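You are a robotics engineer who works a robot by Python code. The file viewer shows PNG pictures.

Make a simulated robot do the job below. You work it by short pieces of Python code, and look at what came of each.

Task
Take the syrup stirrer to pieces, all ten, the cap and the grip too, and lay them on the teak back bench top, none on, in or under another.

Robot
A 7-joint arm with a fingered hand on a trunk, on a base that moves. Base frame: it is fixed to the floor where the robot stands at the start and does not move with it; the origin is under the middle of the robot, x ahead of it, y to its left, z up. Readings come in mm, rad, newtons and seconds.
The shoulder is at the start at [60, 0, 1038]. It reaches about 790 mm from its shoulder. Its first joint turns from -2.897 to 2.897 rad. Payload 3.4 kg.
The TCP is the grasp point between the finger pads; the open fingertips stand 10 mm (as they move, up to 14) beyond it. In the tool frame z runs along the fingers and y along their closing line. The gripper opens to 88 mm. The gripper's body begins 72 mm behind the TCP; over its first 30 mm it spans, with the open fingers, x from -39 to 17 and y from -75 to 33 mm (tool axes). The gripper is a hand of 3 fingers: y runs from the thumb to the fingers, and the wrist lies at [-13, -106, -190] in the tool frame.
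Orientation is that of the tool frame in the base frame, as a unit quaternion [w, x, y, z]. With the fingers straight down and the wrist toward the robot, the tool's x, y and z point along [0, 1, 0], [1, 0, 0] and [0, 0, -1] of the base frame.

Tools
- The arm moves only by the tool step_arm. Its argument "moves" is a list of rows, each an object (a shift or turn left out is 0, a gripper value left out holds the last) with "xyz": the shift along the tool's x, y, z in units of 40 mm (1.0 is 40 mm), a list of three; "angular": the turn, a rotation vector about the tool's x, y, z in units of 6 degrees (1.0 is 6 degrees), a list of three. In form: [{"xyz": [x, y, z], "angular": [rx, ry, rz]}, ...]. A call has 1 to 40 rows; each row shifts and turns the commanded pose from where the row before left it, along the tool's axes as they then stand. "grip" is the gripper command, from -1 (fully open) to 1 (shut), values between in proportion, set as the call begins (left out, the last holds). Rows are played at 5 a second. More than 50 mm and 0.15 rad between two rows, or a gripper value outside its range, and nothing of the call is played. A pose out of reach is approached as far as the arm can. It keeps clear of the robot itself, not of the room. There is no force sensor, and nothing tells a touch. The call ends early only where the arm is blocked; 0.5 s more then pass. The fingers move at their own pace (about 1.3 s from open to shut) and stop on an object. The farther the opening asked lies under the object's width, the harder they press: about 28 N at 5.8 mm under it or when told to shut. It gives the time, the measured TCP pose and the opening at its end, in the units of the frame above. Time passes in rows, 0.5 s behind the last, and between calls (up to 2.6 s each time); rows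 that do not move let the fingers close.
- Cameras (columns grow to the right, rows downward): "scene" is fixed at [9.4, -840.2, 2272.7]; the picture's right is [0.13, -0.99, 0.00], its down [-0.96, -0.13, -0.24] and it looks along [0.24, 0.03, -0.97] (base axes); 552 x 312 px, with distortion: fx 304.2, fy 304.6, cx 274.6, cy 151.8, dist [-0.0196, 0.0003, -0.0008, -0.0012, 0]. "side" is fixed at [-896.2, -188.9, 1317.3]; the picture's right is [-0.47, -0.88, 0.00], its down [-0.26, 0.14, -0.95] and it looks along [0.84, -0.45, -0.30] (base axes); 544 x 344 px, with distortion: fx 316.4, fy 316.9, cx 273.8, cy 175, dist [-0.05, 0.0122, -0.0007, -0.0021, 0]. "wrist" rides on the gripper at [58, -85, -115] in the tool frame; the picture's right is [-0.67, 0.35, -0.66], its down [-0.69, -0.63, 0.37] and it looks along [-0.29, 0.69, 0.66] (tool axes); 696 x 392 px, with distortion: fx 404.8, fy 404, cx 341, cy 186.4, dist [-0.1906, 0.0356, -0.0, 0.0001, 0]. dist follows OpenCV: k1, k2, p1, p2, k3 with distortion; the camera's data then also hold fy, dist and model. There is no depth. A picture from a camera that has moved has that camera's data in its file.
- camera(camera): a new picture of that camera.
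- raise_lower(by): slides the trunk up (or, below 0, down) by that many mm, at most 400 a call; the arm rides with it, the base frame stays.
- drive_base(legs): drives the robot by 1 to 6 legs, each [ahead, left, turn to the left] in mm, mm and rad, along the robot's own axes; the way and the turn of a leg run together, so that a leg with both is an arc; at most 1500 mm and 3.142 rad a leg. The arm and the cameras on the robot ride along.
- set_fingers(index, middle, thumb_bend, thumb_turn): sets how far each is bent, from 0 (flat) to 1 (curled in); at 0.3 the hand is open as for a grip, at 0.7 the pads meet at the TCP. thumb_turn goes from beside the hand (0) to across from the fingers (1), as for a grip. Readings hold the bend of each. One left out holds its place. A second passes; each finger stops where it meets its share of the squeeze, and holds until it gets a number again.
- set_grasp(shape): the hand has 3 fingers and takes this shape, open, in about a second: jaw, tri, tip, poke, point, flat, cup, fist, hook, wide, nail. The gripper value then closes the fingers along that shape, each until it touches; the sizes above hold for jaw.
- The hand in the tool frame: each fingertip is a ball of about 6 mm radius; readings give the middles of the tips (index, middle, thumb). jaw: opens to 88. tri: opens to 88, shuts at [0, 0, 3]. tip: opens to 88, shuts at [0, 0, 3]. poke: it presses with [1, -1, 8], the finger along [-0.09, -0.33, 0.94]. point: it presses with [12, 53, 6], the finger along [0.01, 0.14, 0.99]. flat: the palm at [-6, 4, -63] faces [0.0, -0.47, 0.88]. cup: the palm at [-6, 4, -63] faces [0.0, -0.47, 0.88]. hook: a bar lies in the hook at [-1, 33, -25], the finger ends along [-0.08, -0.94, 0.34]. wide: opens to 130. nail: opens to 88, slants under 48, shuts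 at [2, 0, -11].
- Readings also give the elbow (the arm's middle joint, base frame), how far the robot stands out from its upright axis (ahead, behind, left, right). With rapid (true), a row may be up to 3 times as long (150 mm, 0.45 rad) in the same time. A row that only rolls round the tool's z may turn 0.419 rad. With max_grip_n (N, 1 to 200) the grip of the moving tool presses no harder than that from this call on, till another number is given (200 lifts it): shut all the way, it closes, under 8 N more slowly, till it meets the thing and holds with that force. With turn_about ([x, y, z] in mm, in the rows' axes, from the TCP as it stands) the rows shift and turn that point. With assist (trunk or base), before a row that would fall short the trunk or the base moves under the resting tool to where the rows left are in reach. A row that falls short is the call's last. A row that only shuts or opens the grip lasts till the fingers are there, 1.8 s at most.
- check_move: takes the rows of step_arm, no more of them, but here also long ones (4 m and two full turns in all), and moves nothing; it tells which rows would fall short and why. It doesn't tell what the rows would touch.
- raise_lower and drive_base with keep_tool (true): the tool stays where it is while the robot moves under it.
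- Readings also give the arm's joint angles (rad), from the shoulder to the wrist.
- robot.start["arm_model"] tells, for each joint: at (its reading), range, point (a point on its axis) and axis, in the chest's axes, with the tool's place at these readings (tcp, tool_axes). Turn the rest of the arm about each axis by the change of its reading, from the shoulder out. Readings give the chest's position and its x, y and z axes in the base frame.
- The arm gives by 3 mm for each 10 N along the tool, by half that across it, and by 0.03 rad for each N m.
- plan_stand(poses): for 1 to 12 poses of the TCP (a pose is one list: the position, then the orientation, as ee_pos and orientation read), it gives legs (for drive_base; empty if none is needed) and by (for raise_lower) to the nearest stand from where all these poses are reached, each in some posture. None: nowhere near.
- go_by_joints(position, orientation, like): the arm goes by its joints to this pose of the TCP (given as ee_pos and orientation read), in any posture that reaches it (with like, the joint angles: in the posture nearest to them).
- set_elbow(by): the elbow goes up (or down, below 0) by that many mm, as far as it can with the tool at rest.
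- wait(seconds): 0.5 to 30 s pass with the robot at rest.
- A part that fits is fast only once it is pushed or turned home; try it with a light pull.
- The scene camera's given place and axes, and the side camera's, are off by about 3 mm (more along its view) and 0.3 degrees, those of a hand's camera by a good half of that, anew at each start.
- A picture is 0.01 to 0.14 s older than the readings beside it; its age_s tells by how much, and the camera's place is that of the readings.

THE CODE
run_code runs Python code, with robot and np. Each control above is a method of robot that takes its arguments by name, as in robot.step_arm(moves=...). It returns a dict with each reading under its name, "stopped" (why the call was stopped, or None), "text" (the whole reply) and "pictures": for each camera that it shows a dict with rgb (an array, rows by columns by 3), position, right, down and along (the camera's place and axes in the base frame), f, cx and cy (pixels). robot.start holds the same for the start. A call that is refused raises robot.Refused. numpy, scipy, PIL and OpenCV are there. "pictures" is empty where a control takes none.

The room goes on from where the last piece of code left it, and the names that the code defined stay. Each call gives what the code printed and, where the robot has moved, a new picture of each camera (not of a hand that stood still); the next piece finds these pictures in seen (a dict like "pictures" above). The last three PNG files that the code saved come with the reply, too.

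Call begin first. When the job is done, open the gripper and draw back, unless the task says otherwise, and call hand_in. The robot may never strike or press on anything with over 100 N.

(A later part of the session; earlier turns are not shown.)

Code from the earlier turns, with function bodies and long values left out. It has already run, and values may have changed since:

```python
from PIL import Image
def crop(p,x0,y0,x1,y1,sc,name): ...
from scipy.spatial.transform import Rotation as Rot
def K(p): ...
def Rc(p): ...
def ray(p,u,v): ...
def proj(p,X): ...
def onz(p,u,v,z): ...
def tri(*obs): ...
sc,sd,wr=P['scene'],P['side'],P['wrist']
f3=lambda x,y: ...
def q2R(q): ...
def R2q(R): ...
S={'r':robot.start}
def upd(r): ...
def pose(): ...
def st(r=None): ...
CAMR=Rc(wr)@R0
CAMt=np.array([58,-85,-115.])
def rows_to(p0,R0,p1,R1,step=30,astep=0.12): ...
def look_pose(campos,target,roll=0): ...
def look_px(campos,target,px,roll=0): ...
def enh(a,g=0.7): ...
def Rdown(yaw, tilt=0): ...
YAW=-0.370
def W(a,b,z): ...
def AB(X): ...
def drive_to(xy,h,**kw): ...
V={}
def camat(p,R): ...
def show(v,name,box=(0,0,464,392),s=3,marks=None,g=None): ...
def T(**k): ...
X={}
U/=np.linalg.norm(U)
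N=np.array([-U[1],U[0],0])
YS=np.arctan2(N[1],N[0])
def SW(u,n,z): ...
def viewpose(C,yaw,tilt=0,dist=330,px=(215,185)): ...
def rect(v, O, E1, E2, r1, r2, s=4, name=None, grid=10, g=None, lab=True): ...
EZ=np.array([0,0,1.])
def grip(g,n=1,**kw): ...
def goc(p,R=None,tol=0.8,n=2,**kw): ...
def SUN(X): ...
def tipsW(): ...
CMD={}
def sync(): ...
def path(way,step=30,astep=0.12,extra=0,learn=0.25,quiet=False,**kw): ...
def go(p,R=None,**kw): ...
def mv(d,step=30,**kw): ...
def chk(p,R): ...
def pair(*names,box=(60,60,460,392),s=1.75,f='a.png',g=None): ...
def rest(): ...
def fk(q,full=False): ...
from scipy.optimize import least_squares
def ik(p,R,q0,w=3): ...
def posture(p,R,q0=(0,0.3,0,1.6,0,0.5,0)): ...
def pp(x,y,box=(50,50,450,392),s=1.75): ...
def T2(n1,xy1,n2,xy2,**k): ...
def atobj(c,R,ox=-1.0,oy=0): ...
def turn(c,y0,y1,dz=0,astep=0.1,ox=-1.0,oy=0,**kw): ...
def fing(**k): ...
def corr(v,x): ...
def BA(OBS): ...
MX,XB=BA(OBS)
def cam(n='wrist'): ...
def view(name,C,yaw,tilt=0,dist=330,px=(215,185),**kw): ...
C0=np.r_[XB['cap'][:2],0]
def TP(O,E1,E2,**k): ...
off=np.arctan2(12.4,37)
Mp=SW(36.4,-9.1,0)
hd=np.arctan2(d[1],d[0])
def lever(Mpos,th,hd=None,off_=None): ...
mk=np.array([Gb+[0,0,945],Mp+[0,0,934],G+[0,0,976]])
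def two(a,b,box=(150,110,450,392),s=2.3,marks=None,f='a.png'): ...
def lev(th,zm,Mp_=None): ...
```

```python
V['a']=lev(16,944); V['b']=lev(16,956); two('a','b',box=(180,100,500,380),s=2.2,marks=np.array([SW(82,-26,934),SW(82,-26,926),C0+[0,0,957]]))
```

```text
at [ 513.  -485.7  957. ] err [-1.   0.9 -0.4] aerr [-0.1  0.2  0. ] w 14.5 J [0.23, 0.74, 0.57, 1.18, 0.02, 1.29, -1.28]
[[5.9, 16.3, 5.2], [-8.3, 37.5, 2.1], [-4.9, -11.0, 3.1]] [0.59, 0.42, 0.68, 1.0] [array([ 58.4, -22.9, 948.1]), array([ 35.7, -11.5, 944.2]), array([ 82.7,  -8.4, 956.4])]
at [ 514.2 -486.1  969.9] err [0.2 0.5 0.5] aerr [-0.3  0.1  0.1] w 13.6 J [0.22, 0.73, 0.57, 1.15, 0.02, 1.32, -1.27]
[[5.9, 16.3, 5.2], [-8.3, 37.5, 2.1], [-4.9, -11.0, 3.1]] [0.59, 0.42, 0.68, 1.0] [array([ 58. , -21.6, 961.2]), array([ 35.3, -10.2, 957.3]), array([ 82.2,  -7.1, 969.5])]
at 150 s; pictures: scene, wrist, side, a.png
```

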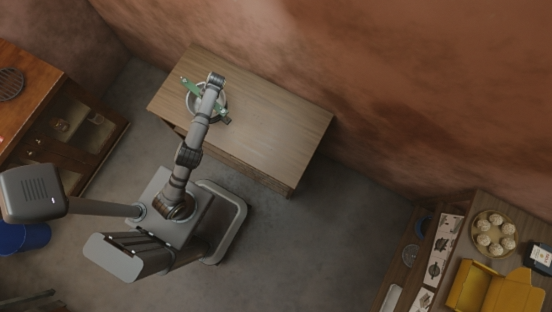

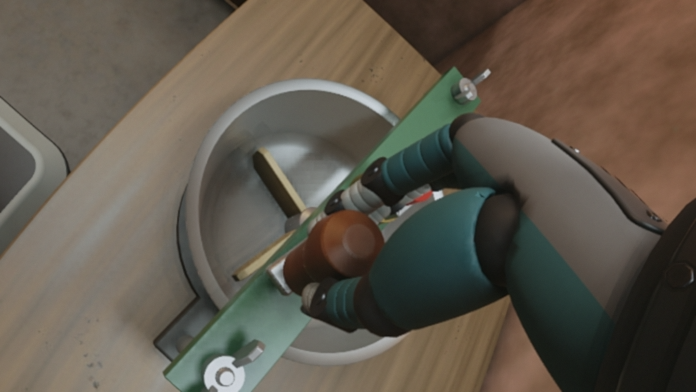

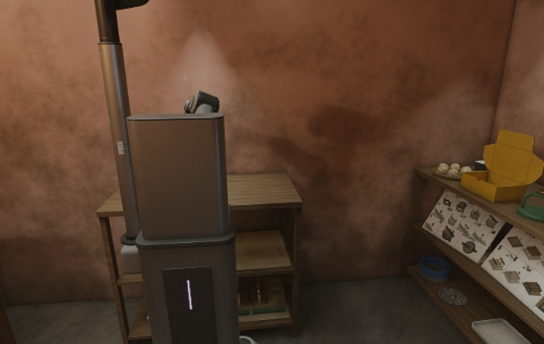

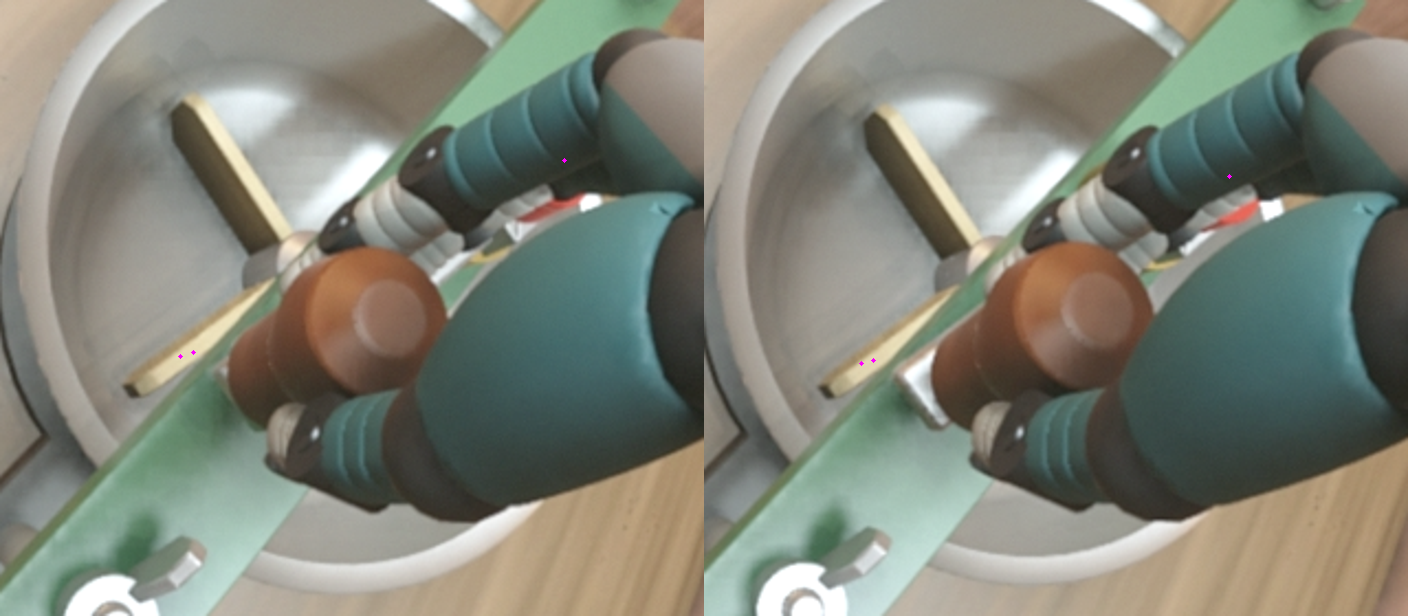

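```python
mv([0,0,12],step=3); V['a']=rest(); mv([0,0,50],step=10); V['b']=rest(); print(S['r']['fingertips']); two('a','b',box=(150,100,470,392),s=2.2)
```

```text
at [ 514.3 -486.   983.1] err [0.3 0.6 1.7] aerr [-0.3  0.1  0.1] w 13.6 J [0.22, 0.72, 0.57, 1.13, 0.02, 1.35, -1.26]
at [ 513.5 -486.5 1033.1] err [-0.5  0.1  1.7] aerr [-0.3  0.1  0.1] w 13.6 J [0.19, 0.71, 0.58, 0.97, 0.02, 1.5, -1.23]
[[5.9, 16.3, 5.2], [-8.3, 37.5, 2.1], [-4.9, -11.0, 3.1]]
at 153 s; pictures: scene, wrist, side, a.png
```

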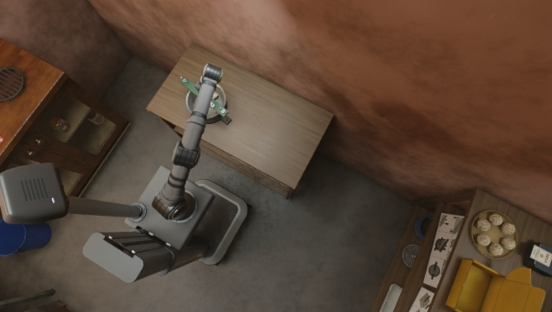

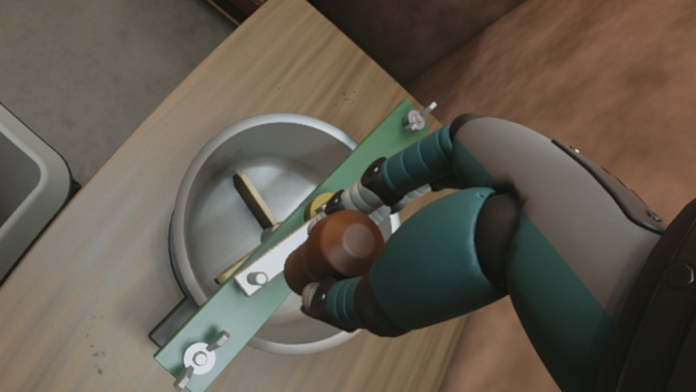

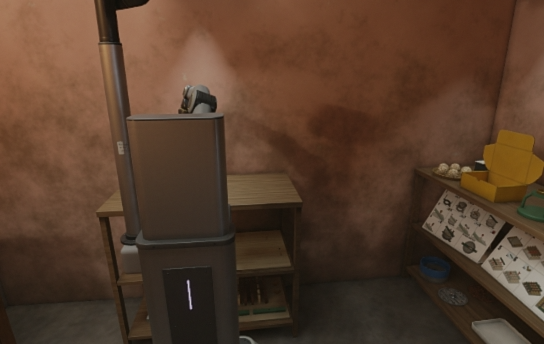

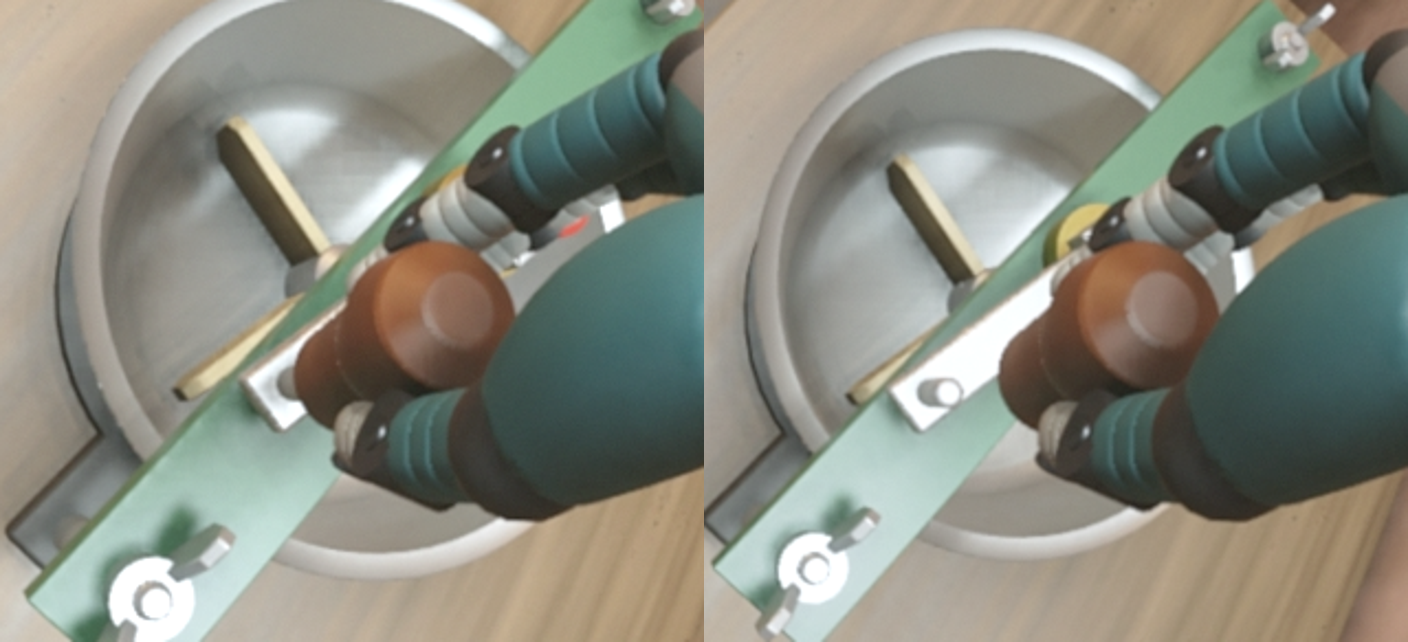

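```python
def toolcam(v=None):
    c=dict(wr); c.update(position=CAMt.copy(),right=CAMR[0],down=CAMR[1],along=CAMR[2]); return corr(c,MX)
TC=toolcam()
def fitrev(c,prof,sil,axpts,x0,touch=[],tr=4.5):
    hs=np.linspace(prof[0][0],prof[-1][0],200); rs=np.interp(hs,*zip(*prof))
    rays=[ray(c,*s) for s in sil]; ts=np.linspace(80,260,900)
    def sd(Pp,b,a):
        q=Pp-b; h=q@a; r=np.linalg.norm(q-h[...,None]*a,axis=-1)
        return np.maximum(np.maximum(r-np.interp(h,hs,rs),hs[0]-h),h-hs[-1])
    def f(x):
        b=x[:3]; a=np.array([x[3],x[4],-1]); a/=np.linalg.norm(a)
        r=[sd(o+ts[:,None]*d,b,a).min()/0.4 for o,d in rays]
        for h,uv in axpts: r+=list((proj(c,b+h*a)[0]-uv)/1.0)
        for t in touch: r.append((sd(np.array([t],float),b,a)[0]-tr)/2)
        return r
    s=least_squares(f,x0,diff_step=1e-3,x_scale=[1,1,1,.02,.02]); x=s.x; a=np.array([x[3],x[4],-1]); print(np.round(s.fun,1)); return x[:3],a/np.linalg.norm(a)
q=lambda x,y:pp(x,y,box=(150,100,470,392),s=2.2)
prof=[(0,11.7),(22,11.7),(33,14.3),(42,13),(45.5,7)]
sil=[q(*a) for a in [(1001,365),(1008,345),(1030,322),(1043,307),(1062,278),(1090,255),(1130,241),(1170,248),(1200,272),(1217,305),(1215,335),(1005,390),(1020,412),(1038,425)]]
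tp=S['r']['fingertips']
gb,ga=fitrev(TC,prof,sil,[(45.5,q(1163,308))],[2,3,17,0.01,0.1],touch=[tp[0],tp[2]])
print(gb,np.round(ga,3).tolist(),'world axis',np.round(pose()[1]@ga,3).tolist())
for t in tp: print((np.array(t)-gb)@ga)
```

```text
[ 0.3 -0.1 -0.5  0.8 -1.3 -0.5 -0.7 -0.4 -0.3 -0.5 -2.9 -0.2 -1.  -1.1 -2.   1.2 -0.5 -0.8]
[-6.8  7.1 21. ] [0.238, -0.192, -0.952] world axis [-0.108, 0.128, 0.986]
16.2421990244859
11.742210007644163
20.923245955017038
at 153 s; pictures: none, as the robot has not moved
```

```python
ZB=782.
def upright(ax,yaw):
    R=Rdown(yaw); w=R@ax; k=np.cross(w,EZ); n=np.linalg.norm(k)
    return (Rot.from_rotvec(k/n*np.arctan2(n,w[2])).as_matrix() if n>1e-9 else np.eye(3))@R
R=upright(ga,YAW); tgt=W(510,285,ZB); p=tgt-R@gb
print(AB(p),ik(p,R,np.array([0,.8,0,1,0,.8,0])),ik(p+[0,0,100],R,np.array([0,.8,0,1,0,.8,0])))
go(W(520,170,1020),R,step=25,astep=0.1)
print(chk(p+[0,0,80],R).split('\n')[0]); print(chk(p,R).split('\n')[0])
```

```text
[508.6 282.2 804.9] (array([ 0.3,  1.2,  0.2,  0.8,  0.2,  0.7, -0.3]), np.float64(0.06651635469149884)) (array([ 0.2,  1. ,  0.2,  0.8,  0.2,  0.9, -0.2]), np.float64(0.07913183238922358))
at [ 489.2 -645.2 1021.2] err [0.7 0.1 1.2] aerr [-0.  0. -0.] w 13.5 J [0.44, 0.43, 0.26, 1.39, 0.24, 0.94, -0.25]
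every row is in reach
every row is in reach
at 157 s; pictures: scene, wrist, side
```

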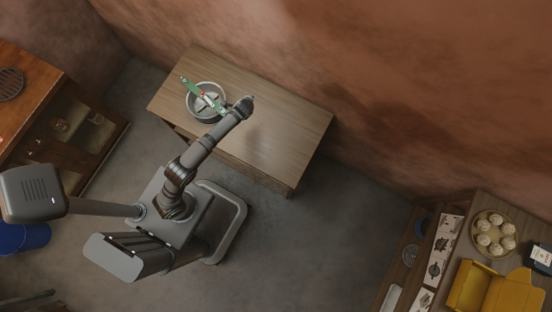

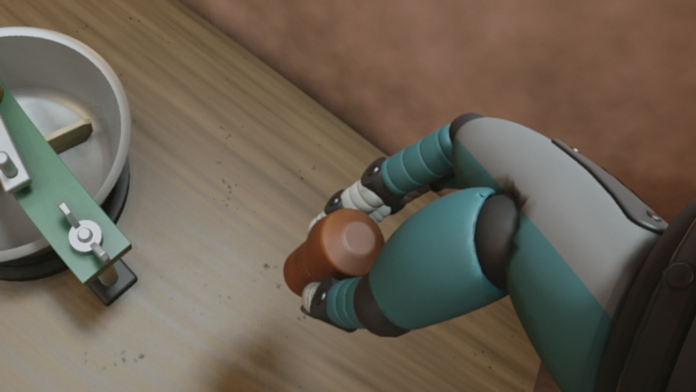

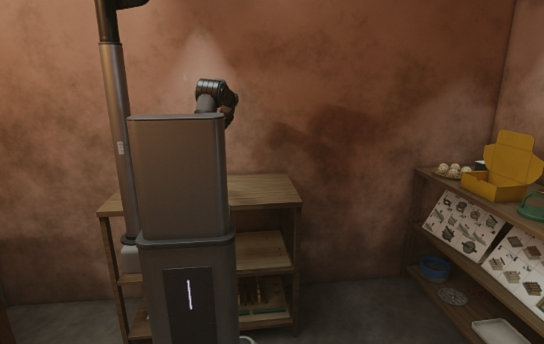

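```python
def clear(p,R,q0=None):
    qq,e=ik(p,R,np.array(q0 or S['r']['joint angles'])); _,_,P_=fk(qq,True)
    print('cam',AB(p+R@CAMt),'joints',[AB(x).round().tolist() for x in P_[3:]],'e',round(e,1))
tgt=W(540,285,ZB); p=tgt-R@gb
clear(p,R); print(chk(p,R).split('\n')[0])
go(p+[0,0,110],R,step=25); go(p+[0,0,12],R,step=15); V['a']=rest()
```

```text
cam [511.6 222.3 944.5] joints [[541.0, -81.0, 1087.0], [566.0, 21.0, 1081.0], [598.0, 214.0, 1003.0], [584.0, 245.0, 942.0]] e 0.2
every row is in reach
at [ 585.6 -703.2  916. ] err [-0.8 -0.   1.1] aerr [0.  0.3 0.1] w 13.5 J [0.29, 1.12, 0.2, 0.6, 0.15, 1.04, -0.22]
at [ 585.1 -703.4  817.3] err [-1.3 -0.2  0.4] aerr [0.  0.3 0.1] w 13.5 J [0.3, 1.24, 0.21, 0.7, 0.16, 0.83, -0.29]
at 161 s; pictures: scene, wrist, side
```

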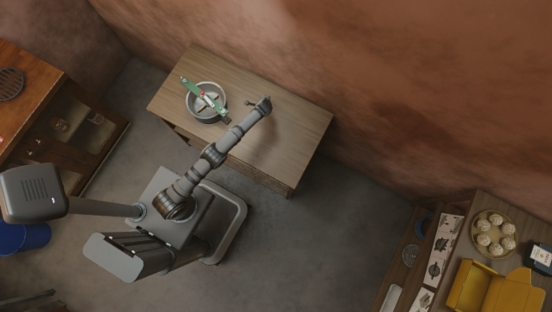

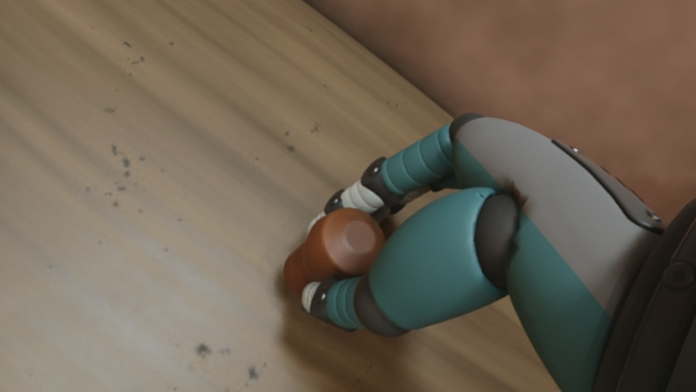

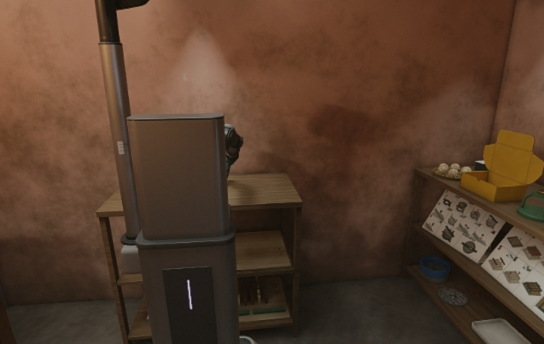

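```python
def touch(maxd=20,stp=2,thr=1.6,first=0):
    if first: mv([0,0,-first],step=4,quiet=True)
    e0=None;log=[]
    for i in range(int(maxd/stp)):
        mv([0,0,-stp],quiet=True,extra=1); z=pose()[0][2]; e=z-CMD['p'][2]
        log.append((round(z,1),round(e,1)))
        e0=e if e0 is None else min(e0,e)
        if e-e0>thr: break
    print([(float(a),float(b)) for a,b in log]); return e-e0>thr
touch(18,2,first=4); V['b']=rest(); print(S['r']['fingertips']); two('a','b',box=(220,150,440,370),s=3)
```

```text
[(812.4, 1.4), (809.5, 0.5), (808.7, 1.7), (807.5, 2.5)]
[[5.9, 16.3, 5.2], [-8.3, 37.5, 2.1], [-4.9, -11.0, 3.1]]
at 165 s; pictures: scene, wrist, side, a.png
```

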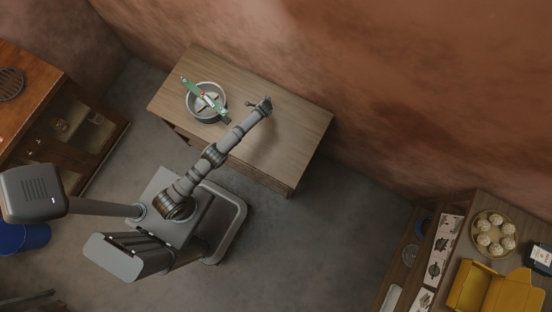

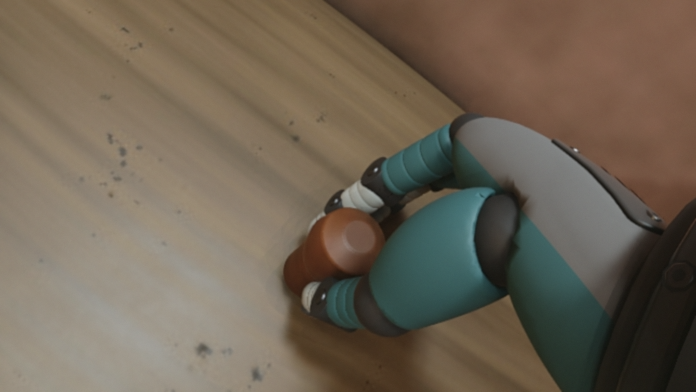

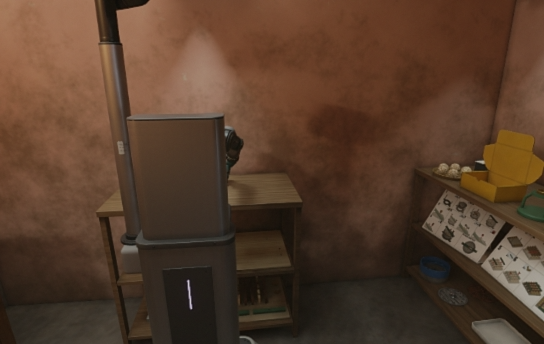

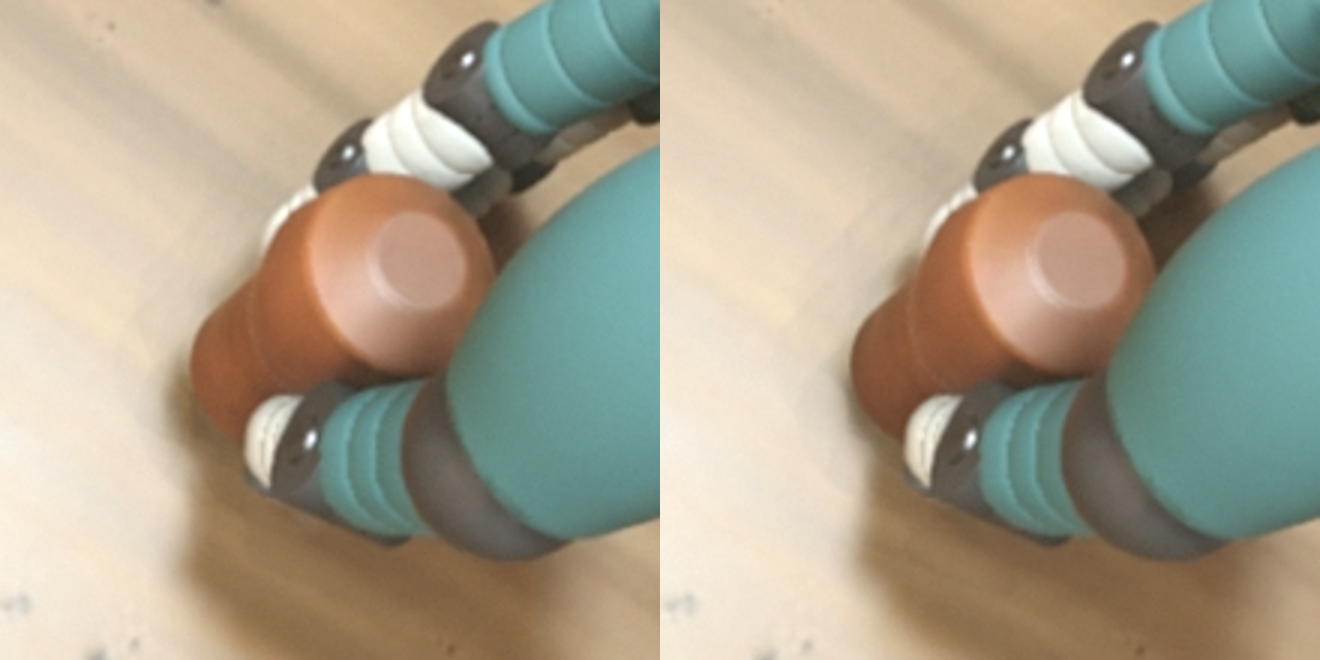

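```python
touch(4,2,thr=5); V['a']=V['b']; V['b']=rest(); print(S['r']['fingertips'],pose()[0]-CMD['p']); two('a','b',box=(220,150,440,370),s=2)
```

```text
[(804.6, 1.6), (801.9, 0.9)]
[[5.9, 16.3, 5.2], [-8.3, 37.5, 2.1], [-4.9, -11.0, 3.1]] [-1.1 -0.8  0.9]
at 166 s; pictures: scene, wrist, side, a.png
```

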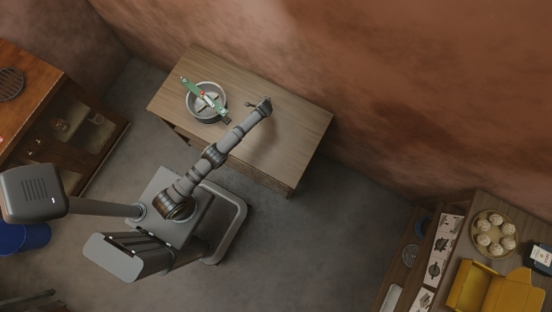

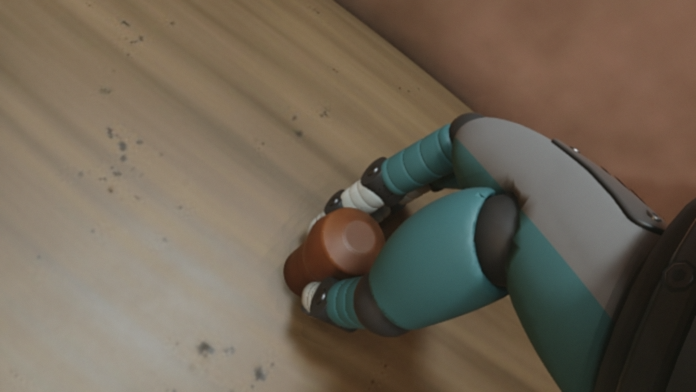

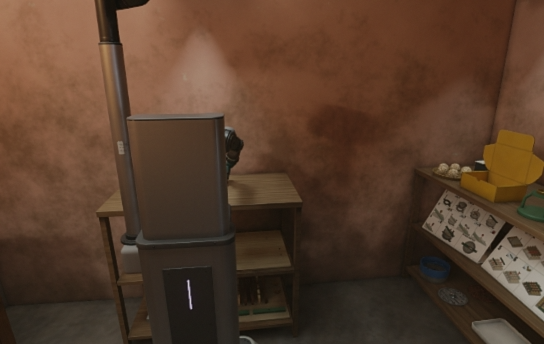

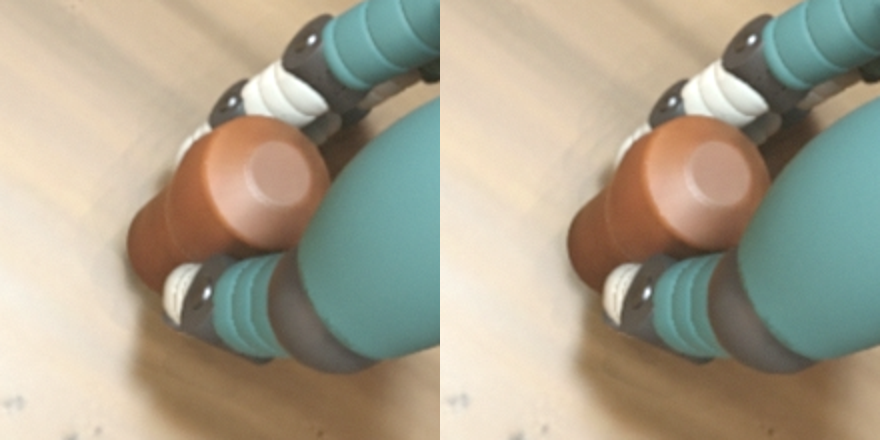

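```python
def touch(maxd=20,stp=1.5,thr=3.0,first=0):
    if first: mv([0,0,-first],step=4,quiet=True)
    log=[]
    for i in range(int(maxd/stp)):
        mv([0,0,-stp],quiet=True,extra=1); z=pose()[0][2]; e=z-CMD['p'][2]
        log.append((round(float(z),1),round(float(e),1)))
        if e>thr: break
    print(log); return e>thr
touch(9); V['a']=V['b']; V['b']=rest(); print(S['r']['fingertips'],pose()[0]-CMD['p'],tipsW()); two('a','b',box=(220,150,440,370),s=2)
```

```text
[(800.5, 1.0), (800.8, 2.8), (800.4, 3.9)]
[[6.3, 15.4, 5.1], [-8.3, 37.5, 2.1], [-4.9, -11.0, 3.1]] [-0.9 -2.1  3.9] [[ 601.3 -703.3  794.1]
 [ 616.6 -724.6  789.4]
 [ 572.9 -705.2  798.4]]
at 169 s; pictures: scene, wrist, side, a.png
```

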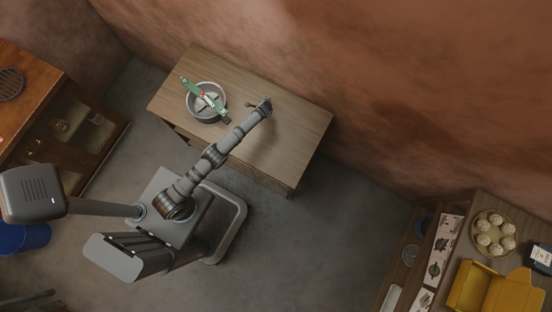

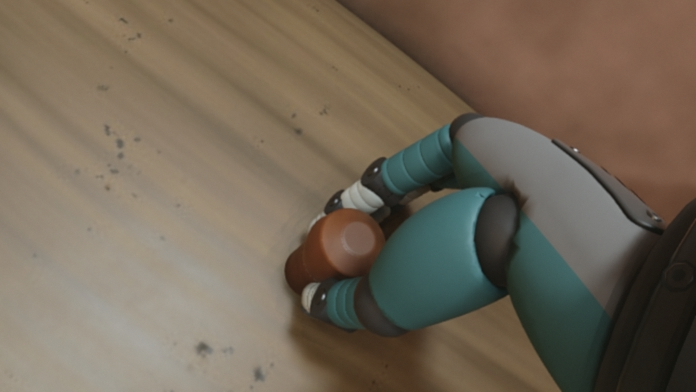

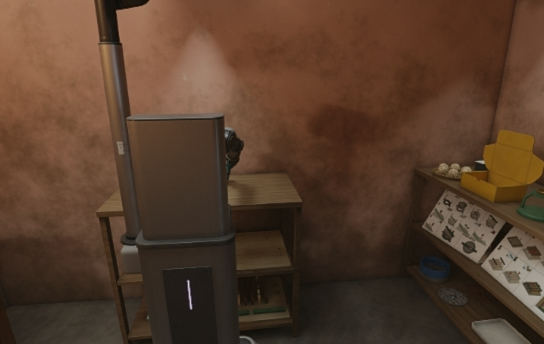

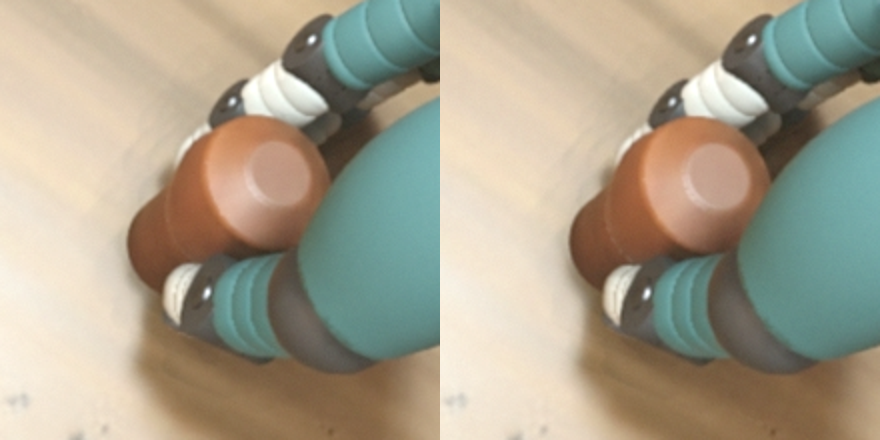

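```python
mv([0,0,2.5]); fing(index=0.55,thumb_bend=0.6); fing(index=0.45,thumb_bend=0.45); V['a']=rest()
mv([0,0,60],step=10); V['b']=rest(); two('a','b',box=(120,130,440,392),s=2)
```

```text
at [ 585.4 -705.2  801.3] err [-0.7 -2.   2.3] aerr [-0.3 -0.1  0.1] w 13.4 J [0.3, 1.28, 0.22, 0.68, 0.16, 0.81, -0.3]
{'index': 0.55, 'thumb_bend': 0.6} tips [[5.6, 22.4, 4.4], [-8.3, 37.5, 2.1], [-3.6, -19.3, 2.2]] bend [0.55, 0.42, 0.58, 1.0] w 26.5 pos [585.8, -704.0, 798.9] 
{'index': 0.45, 'thumb_bend': 0.45} tips [[5.5, 33.7, 3.5], [-8.3, 37.5, 2.1], [-5.5, -33.8, 1.7]] bend [0.45, 0.42, 0.45, 1.0] w 52.4 pos [585.8, -704.0, 798.9] 
at [ 585.9 -704.7  859. ] err [-0.2 -1.5 -0. ] aerr [-0.4 -0.   0.1] w 52.4 J [0.3, 1.17, 0.21, 0.69, 0.16, 0.91, -0.26]
at 174 s; pictures: scene, wrist, side, a.png
```

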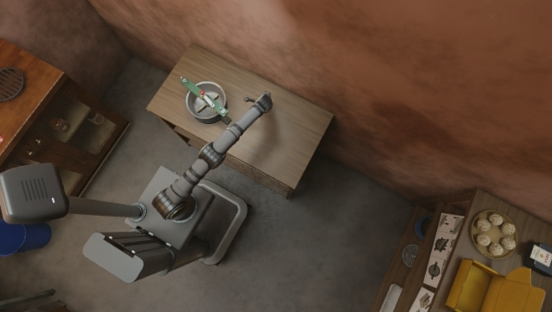

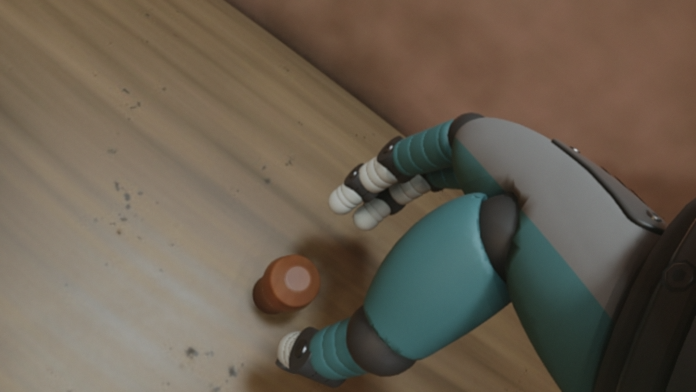

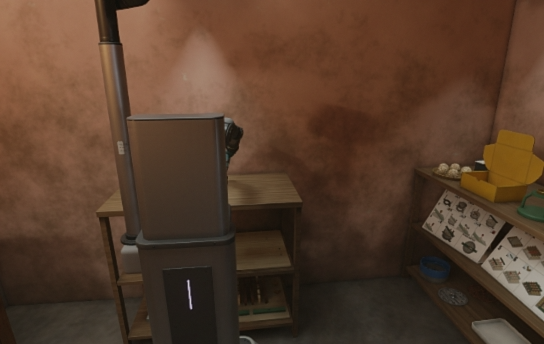

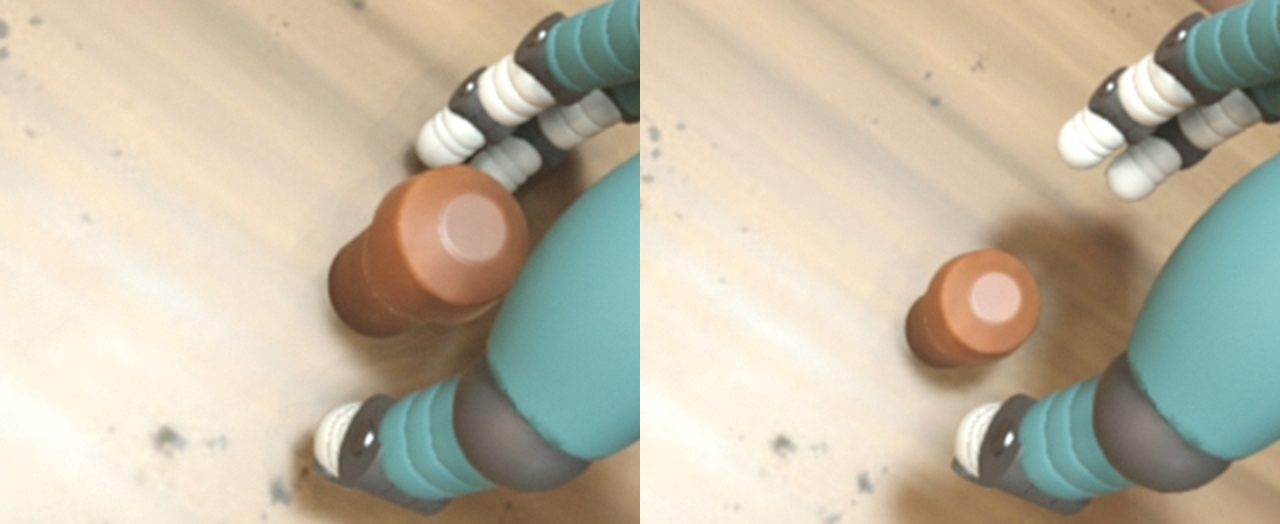

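```python
kw=dict(box=(120,130,440,392),s=2)
T2('a',(167,438),'b',(782,443),**kw);T2('a',(279,490),'b',(865,483),**kw);T2('a',(358,5),'b',(935,101),**kw);T2('a',(473,227),'b',(995,297),**kw)
go(W(520,200,1030),step=25)
upd(robot.set_grasp(shape='jaw')); grip(0)
view('t1',SW(25,-5,945),YS+0.9,-0.1,210,(220,210)); view('t2',SW(25,-5,945),YS-0.7,-0.1,210,(220,210))
Image.fromarray(np.hstack([rect(V[n],C0+[0,0,934],U,N,(-40,100),(-50,40),5) for n in('t1','t2')])).save('a.png')
```

```text
[ 547.5 -671.8  755.5] sun [211.2 113.4 755.5] ab [523.3 234.7 755.5] [0.1, 0.1]
[ 541.3 -694.5  770.5] sun [233.8 120.2 770.5] ab [546.8 237.1 770.5] [0.0, 0.0]
[ 651.1 -687.3  781.1] sun [169.4 209.5 781.1] ab [500.4 336.9 781.1] [0.3, 0.3]
[ 585.1 -704.6  827.3] sun [219.1 162.6 827.3] ab [540.3 281.5 827.3] [0.2, 0.2]
at [ 515.4 -656.6 1031.3] err [-1.  -0.5  1.3] aerr [-0.2  0.1 -0. ] w 52.4 J [0.38, 0.55, 0.23, 1.19, 0.2, 1.02, -0.2]
grip 0 w 43.2 tips [[5.0, 28.0, 3.0], [-9.1, 28.0, 3.7], [-0.4, -28.2, 2.4]] bend [0.5, 0.5, 0.5, 1.0] pos [516.2, -656.9, 1030.6] None
at [ 538.9 -487.6 1010.9] err [-0.2  1.5  1.8] aerr [-0.5 -0.1  0.2] w 43.2 J [0.23, 0.41, 0.45, 1.48, 0.14, 0.82, -0.65]
at [ 507.5 -441.8 1009.3] err [-0.7  1.3  0.2] aerr [-0.   0.  -0.1] w 43.2 J [-0.48, 0.37, 0.02, 1.5, -0.58, 1.22, 1.58]
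at 185 s; pictures: scene, wrist, side, a.png
```

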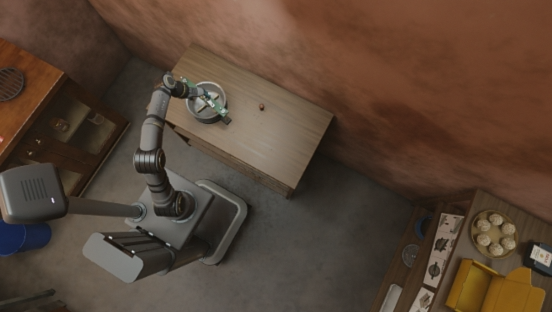

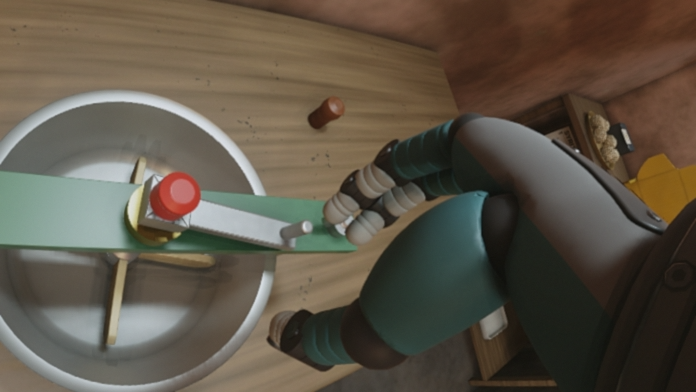

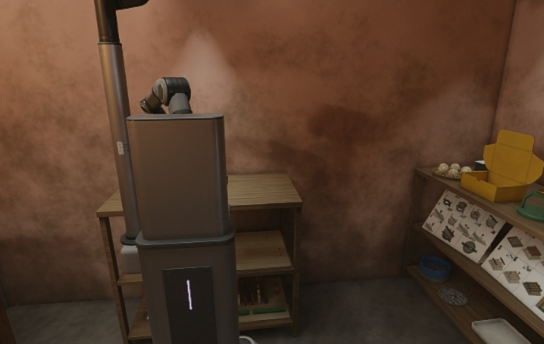

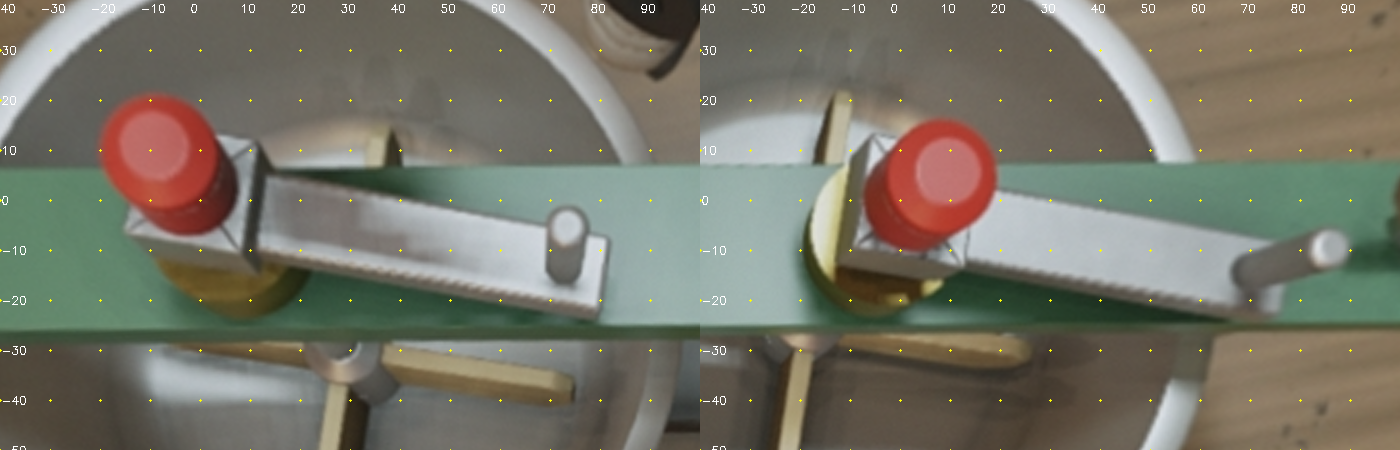

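```python
ZB=781.3
O=C0+[0,0,934]
cp=TP(O,U,N,t1=(-9.3,11),t2=(9.7,5.8)); pin=TP(O,U,N,t1=(73.4,-5.2),t2=(86,-9.6))
CP=np.r_[cp[:2],0]
R=Rdown(YS); go(atobj(CP+[0,0,990],R),R); go(atobj(CP+[0,0,952],R),R,step=8)
grip(1,3,max_grip_n=15); V['a']=rest()
mv([0,0,8],step=2); V['b']=rest(); print(S['r']['fingertips']); two('a','b',box=(120,130,440,392),s=2.2,marks=[pin,X['studR']])
```

```text
[ 561.  -433.5  958.8] sun [  2.1  -1.6 958.8] ab [296.3 161.  958.8] [0.9, 0.9]
[ 513.1 -488.4  951.6] sun [ 74.1 -13.1 951.6] ab [364.8 136.2 951.6] [1.0, 1.0]
at [ 560.7 -434.   989.9] err [-0.8 -1.4 -0.1] aerr [-0.4 -0.1 -0.1] w 43.2 J [-0.36, 0.37, 0.1, 1.6, -0.64, 0.73, 1.02]
at [ 562.4 -433.8  952. ] err [ 0.9 -1.2  0. ] aerr [ 0.   0.2 -0.2] w 43.2 J [-0.34, 0.43, 0.13, 1.65, -0.72, 0.65, 1.12]
grip 1 w 11.2 tips [[3.5, 12.8, 3.7], [-9.2, 8.5, 1.8], [-0.2, -13.5, 2.1]] bend [0.64, 0.7, 0.62, 1.0] pos [562.3, -433.5, 952.2] None
at [ 560.6 -433.7  958.9] err [-1.1 -0.8 -1.1] aerr [ 0.   0.1 -0.1] w 10.4 J [-0.34, 0.42, 0.13, 1.64, -0.71, 0.66, 1.1]
[[5.0, 11.3, 4.1], [-8.8, 8.2, 2.3], [-0.2, -13.5, 2.1]]
at 193 s; pictures: scene, wrist, side, a.png
```

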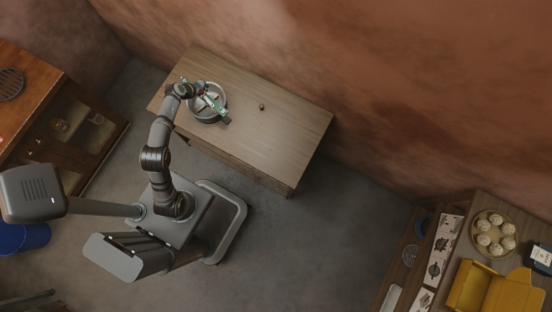

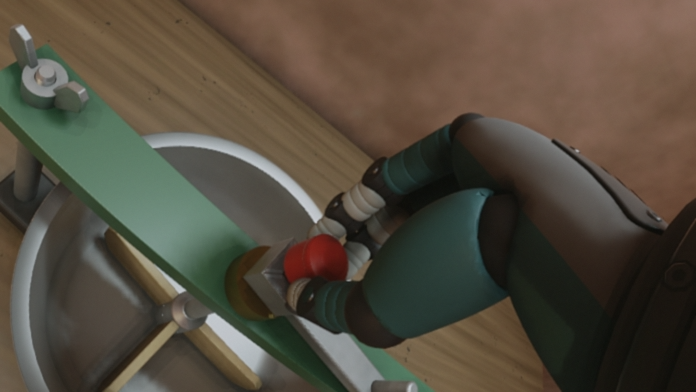

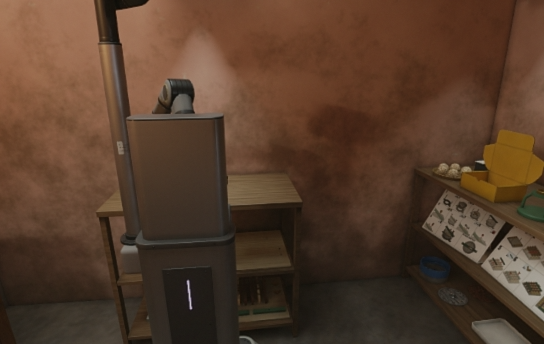

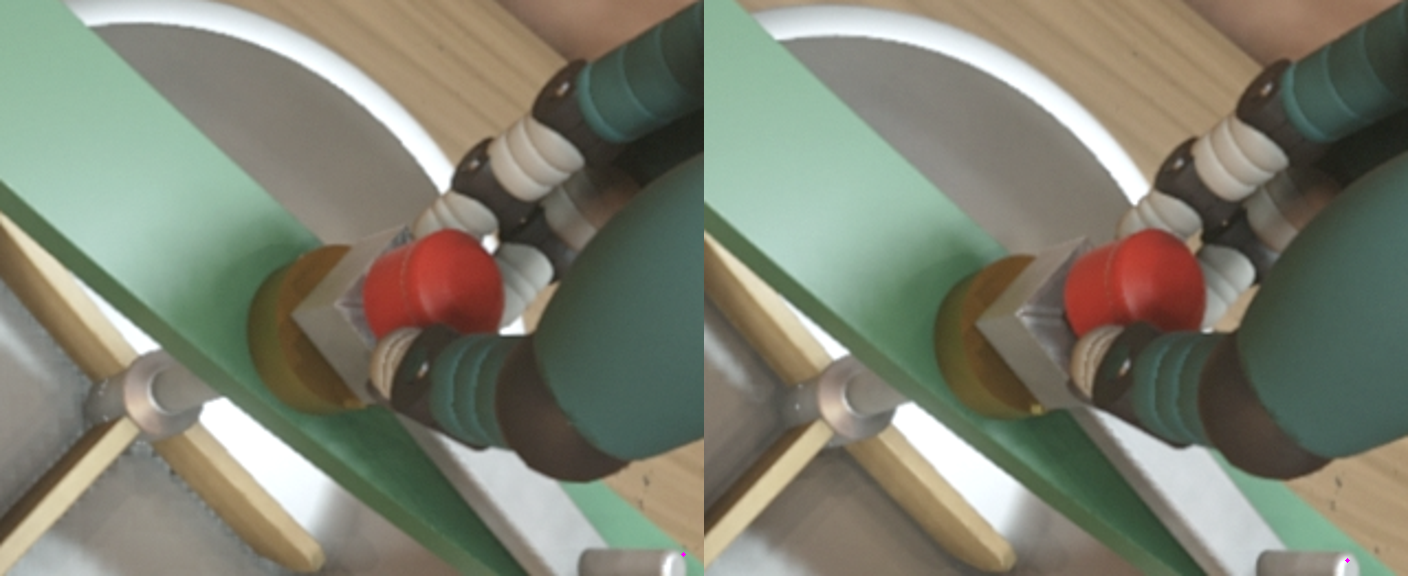

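```python
mv([0,0,12],step=2.5); V['a']=rest(); mv([0,0,35],step=8); V['b']=rest(); print(S['r']['fingertips']); two('a','b',box=(120,130,440,392),s=2.2,marks=[pin,X['studR']])
```

```text
at [ 561.4 -432.5  971.5] err [-0.3  0.4 -0.5] aerr [ 0.   0.1 -0.1] w 10.3 J [-0.33, 0.4, 0.14, 1.62, -0.68, 0.69, 1.07]
at [ 562.1 -433.3 1007.3] err [ 0.4 -0.4  0.3] aerr [ 0.   0.1 -0.1] w 11.0 J [-0.31, 0.36, 0.17, 1.56, -0.62, 0.78, 0.99]
[[5.9, 11.8, 4.6], [-8.8, 8.2, 2.3], [0.6, -14.3, 2.4]]
at 196 s; pictures: scene, wrist, side, a.png
```

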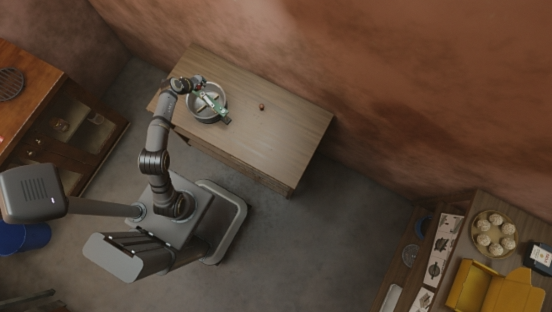

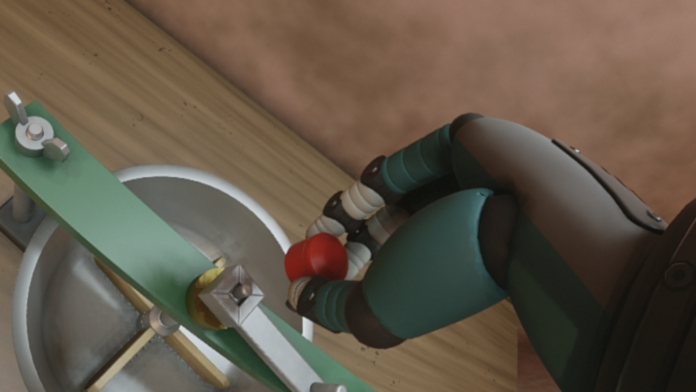

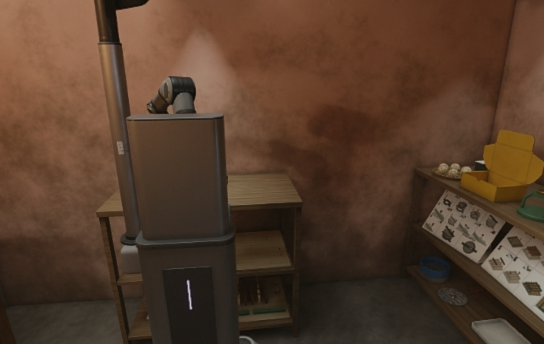

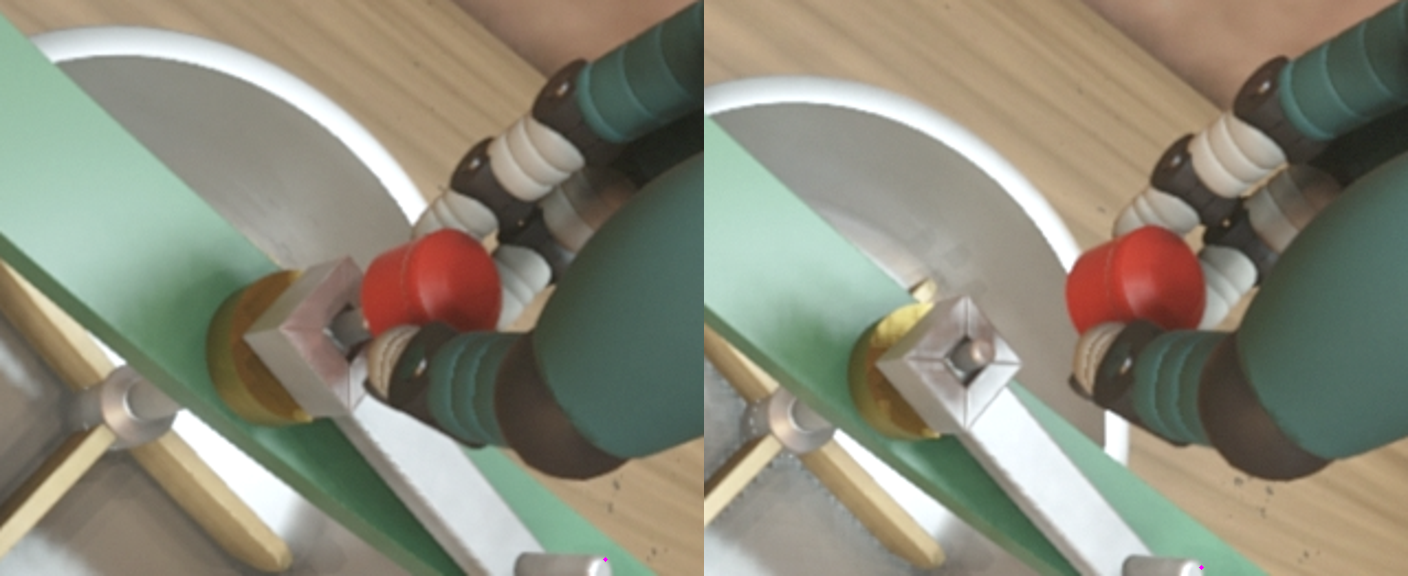

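```python
R=Rdown(YAW-0.15); p=W(605,290,ZB+11); clear(p,R)
path([(W(450,180,1020),R),(W(605,250,950),R),(p+[0,0,70],R)],step=25); go(p+[0,0,6],R,step=12)
touch(10,1.5,thr=2.8); V['a']=rest(); print(tipsW())
```

```text
cam [534.9 214.6 907.3] joints [[571.0, -99.0, 1113.0], [592.0, 1.0, 1089.0], [601.0, 183.0, 982.0], [608.0, 225.0, 926.0]] e 0.2
at [ 570.2 -768.6  860.9] err [ 0.6 -0.7 -1.4] aerr [ 0.1  0.1 -0.1] w 9.9 J [0.34, 1.0, 0.18, 1.03, -0.14, 0.49, -0.04]
at [ 570.3 -766.9  798. ] err [ 0.7  1.  -0.3] aerr [ 0.   0.  -0.1] w 10.0 J [0.33, 1.12, 0.17, 1.01, -0.15, 0.38, -0.04]
[(795.4, -1.3), (795.4, 0.2), (792.1, -1.6), (791.0, -1.2), (789.9, -0.8), (789.8, 0.6)]
[[ 583.7 -770.7  785.1]
 [ 573.7 -781.1  786.1]
 [ 559.9 -762.1  787.2]]
at 207 s; pictures: scene, wrist, side
```

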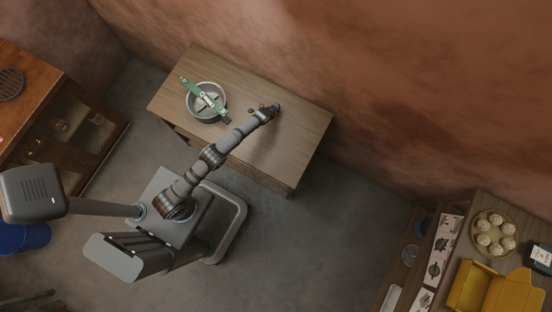

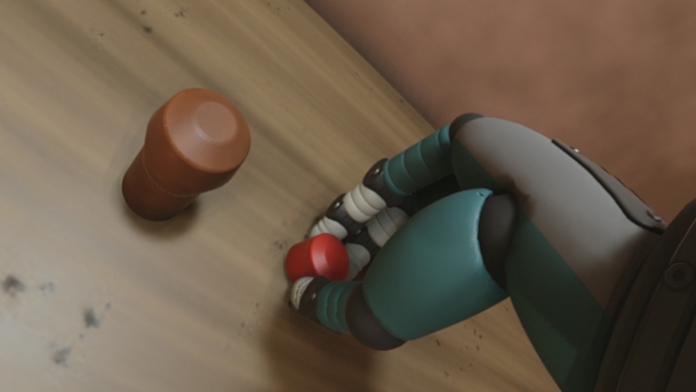

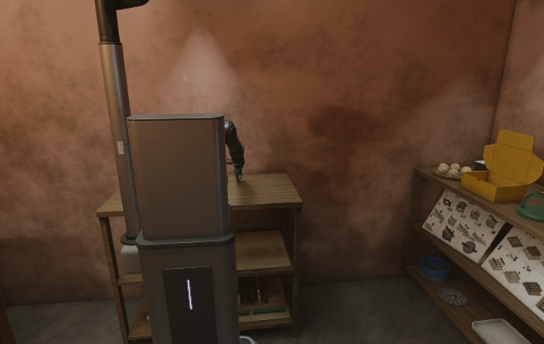

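```python
touch(3,1.5,thr=2.0); mv([0,0,1.5])
grip(0.45,2); grip(0.1,1); mv([0,0,45],step=10); V['b']=rest()
```

```text
[(789.7, 2.0), (788.9, 2.7)]
at [ 569.5 -768.1  789. ] err [-0.3 -0.4  1.3] aerr [-0.  -0.2 -0.1] w 10.5 J [0.33, 1.14, 0.17, 1.0, -0.15, 0.36, -0.04]
grip 0.45 w 22.8 tips [[4.5, 15.0, 1.7], [-9.0, 14.7, 1.5], [-0.1, -11.7, 1.4]] bend [0.62, 0.64, 0.61, 1.0] pos [569.1, -768.0, 789.0] None
grip 0.1 w 25.1 tips [[4.9, 15.4, 3.6], [-9.2, 17.8, 2.6], [-0.5, -19.8, 2.0]] bend [0.62, 0.59, 0.57, 1.0] pos [570.8, -768.1, 789.3] None
at [ 570.4 -768.2  831.9] err [ 0.6 -0.5 -0.8] aerr [-0.1  0.1 -0.1] w 39.0 J [0.34, 1.05, 0.17, 1.03, -0.14, 0.43, -0.04]
at 215 s; pictures: scene, wrist, side
```

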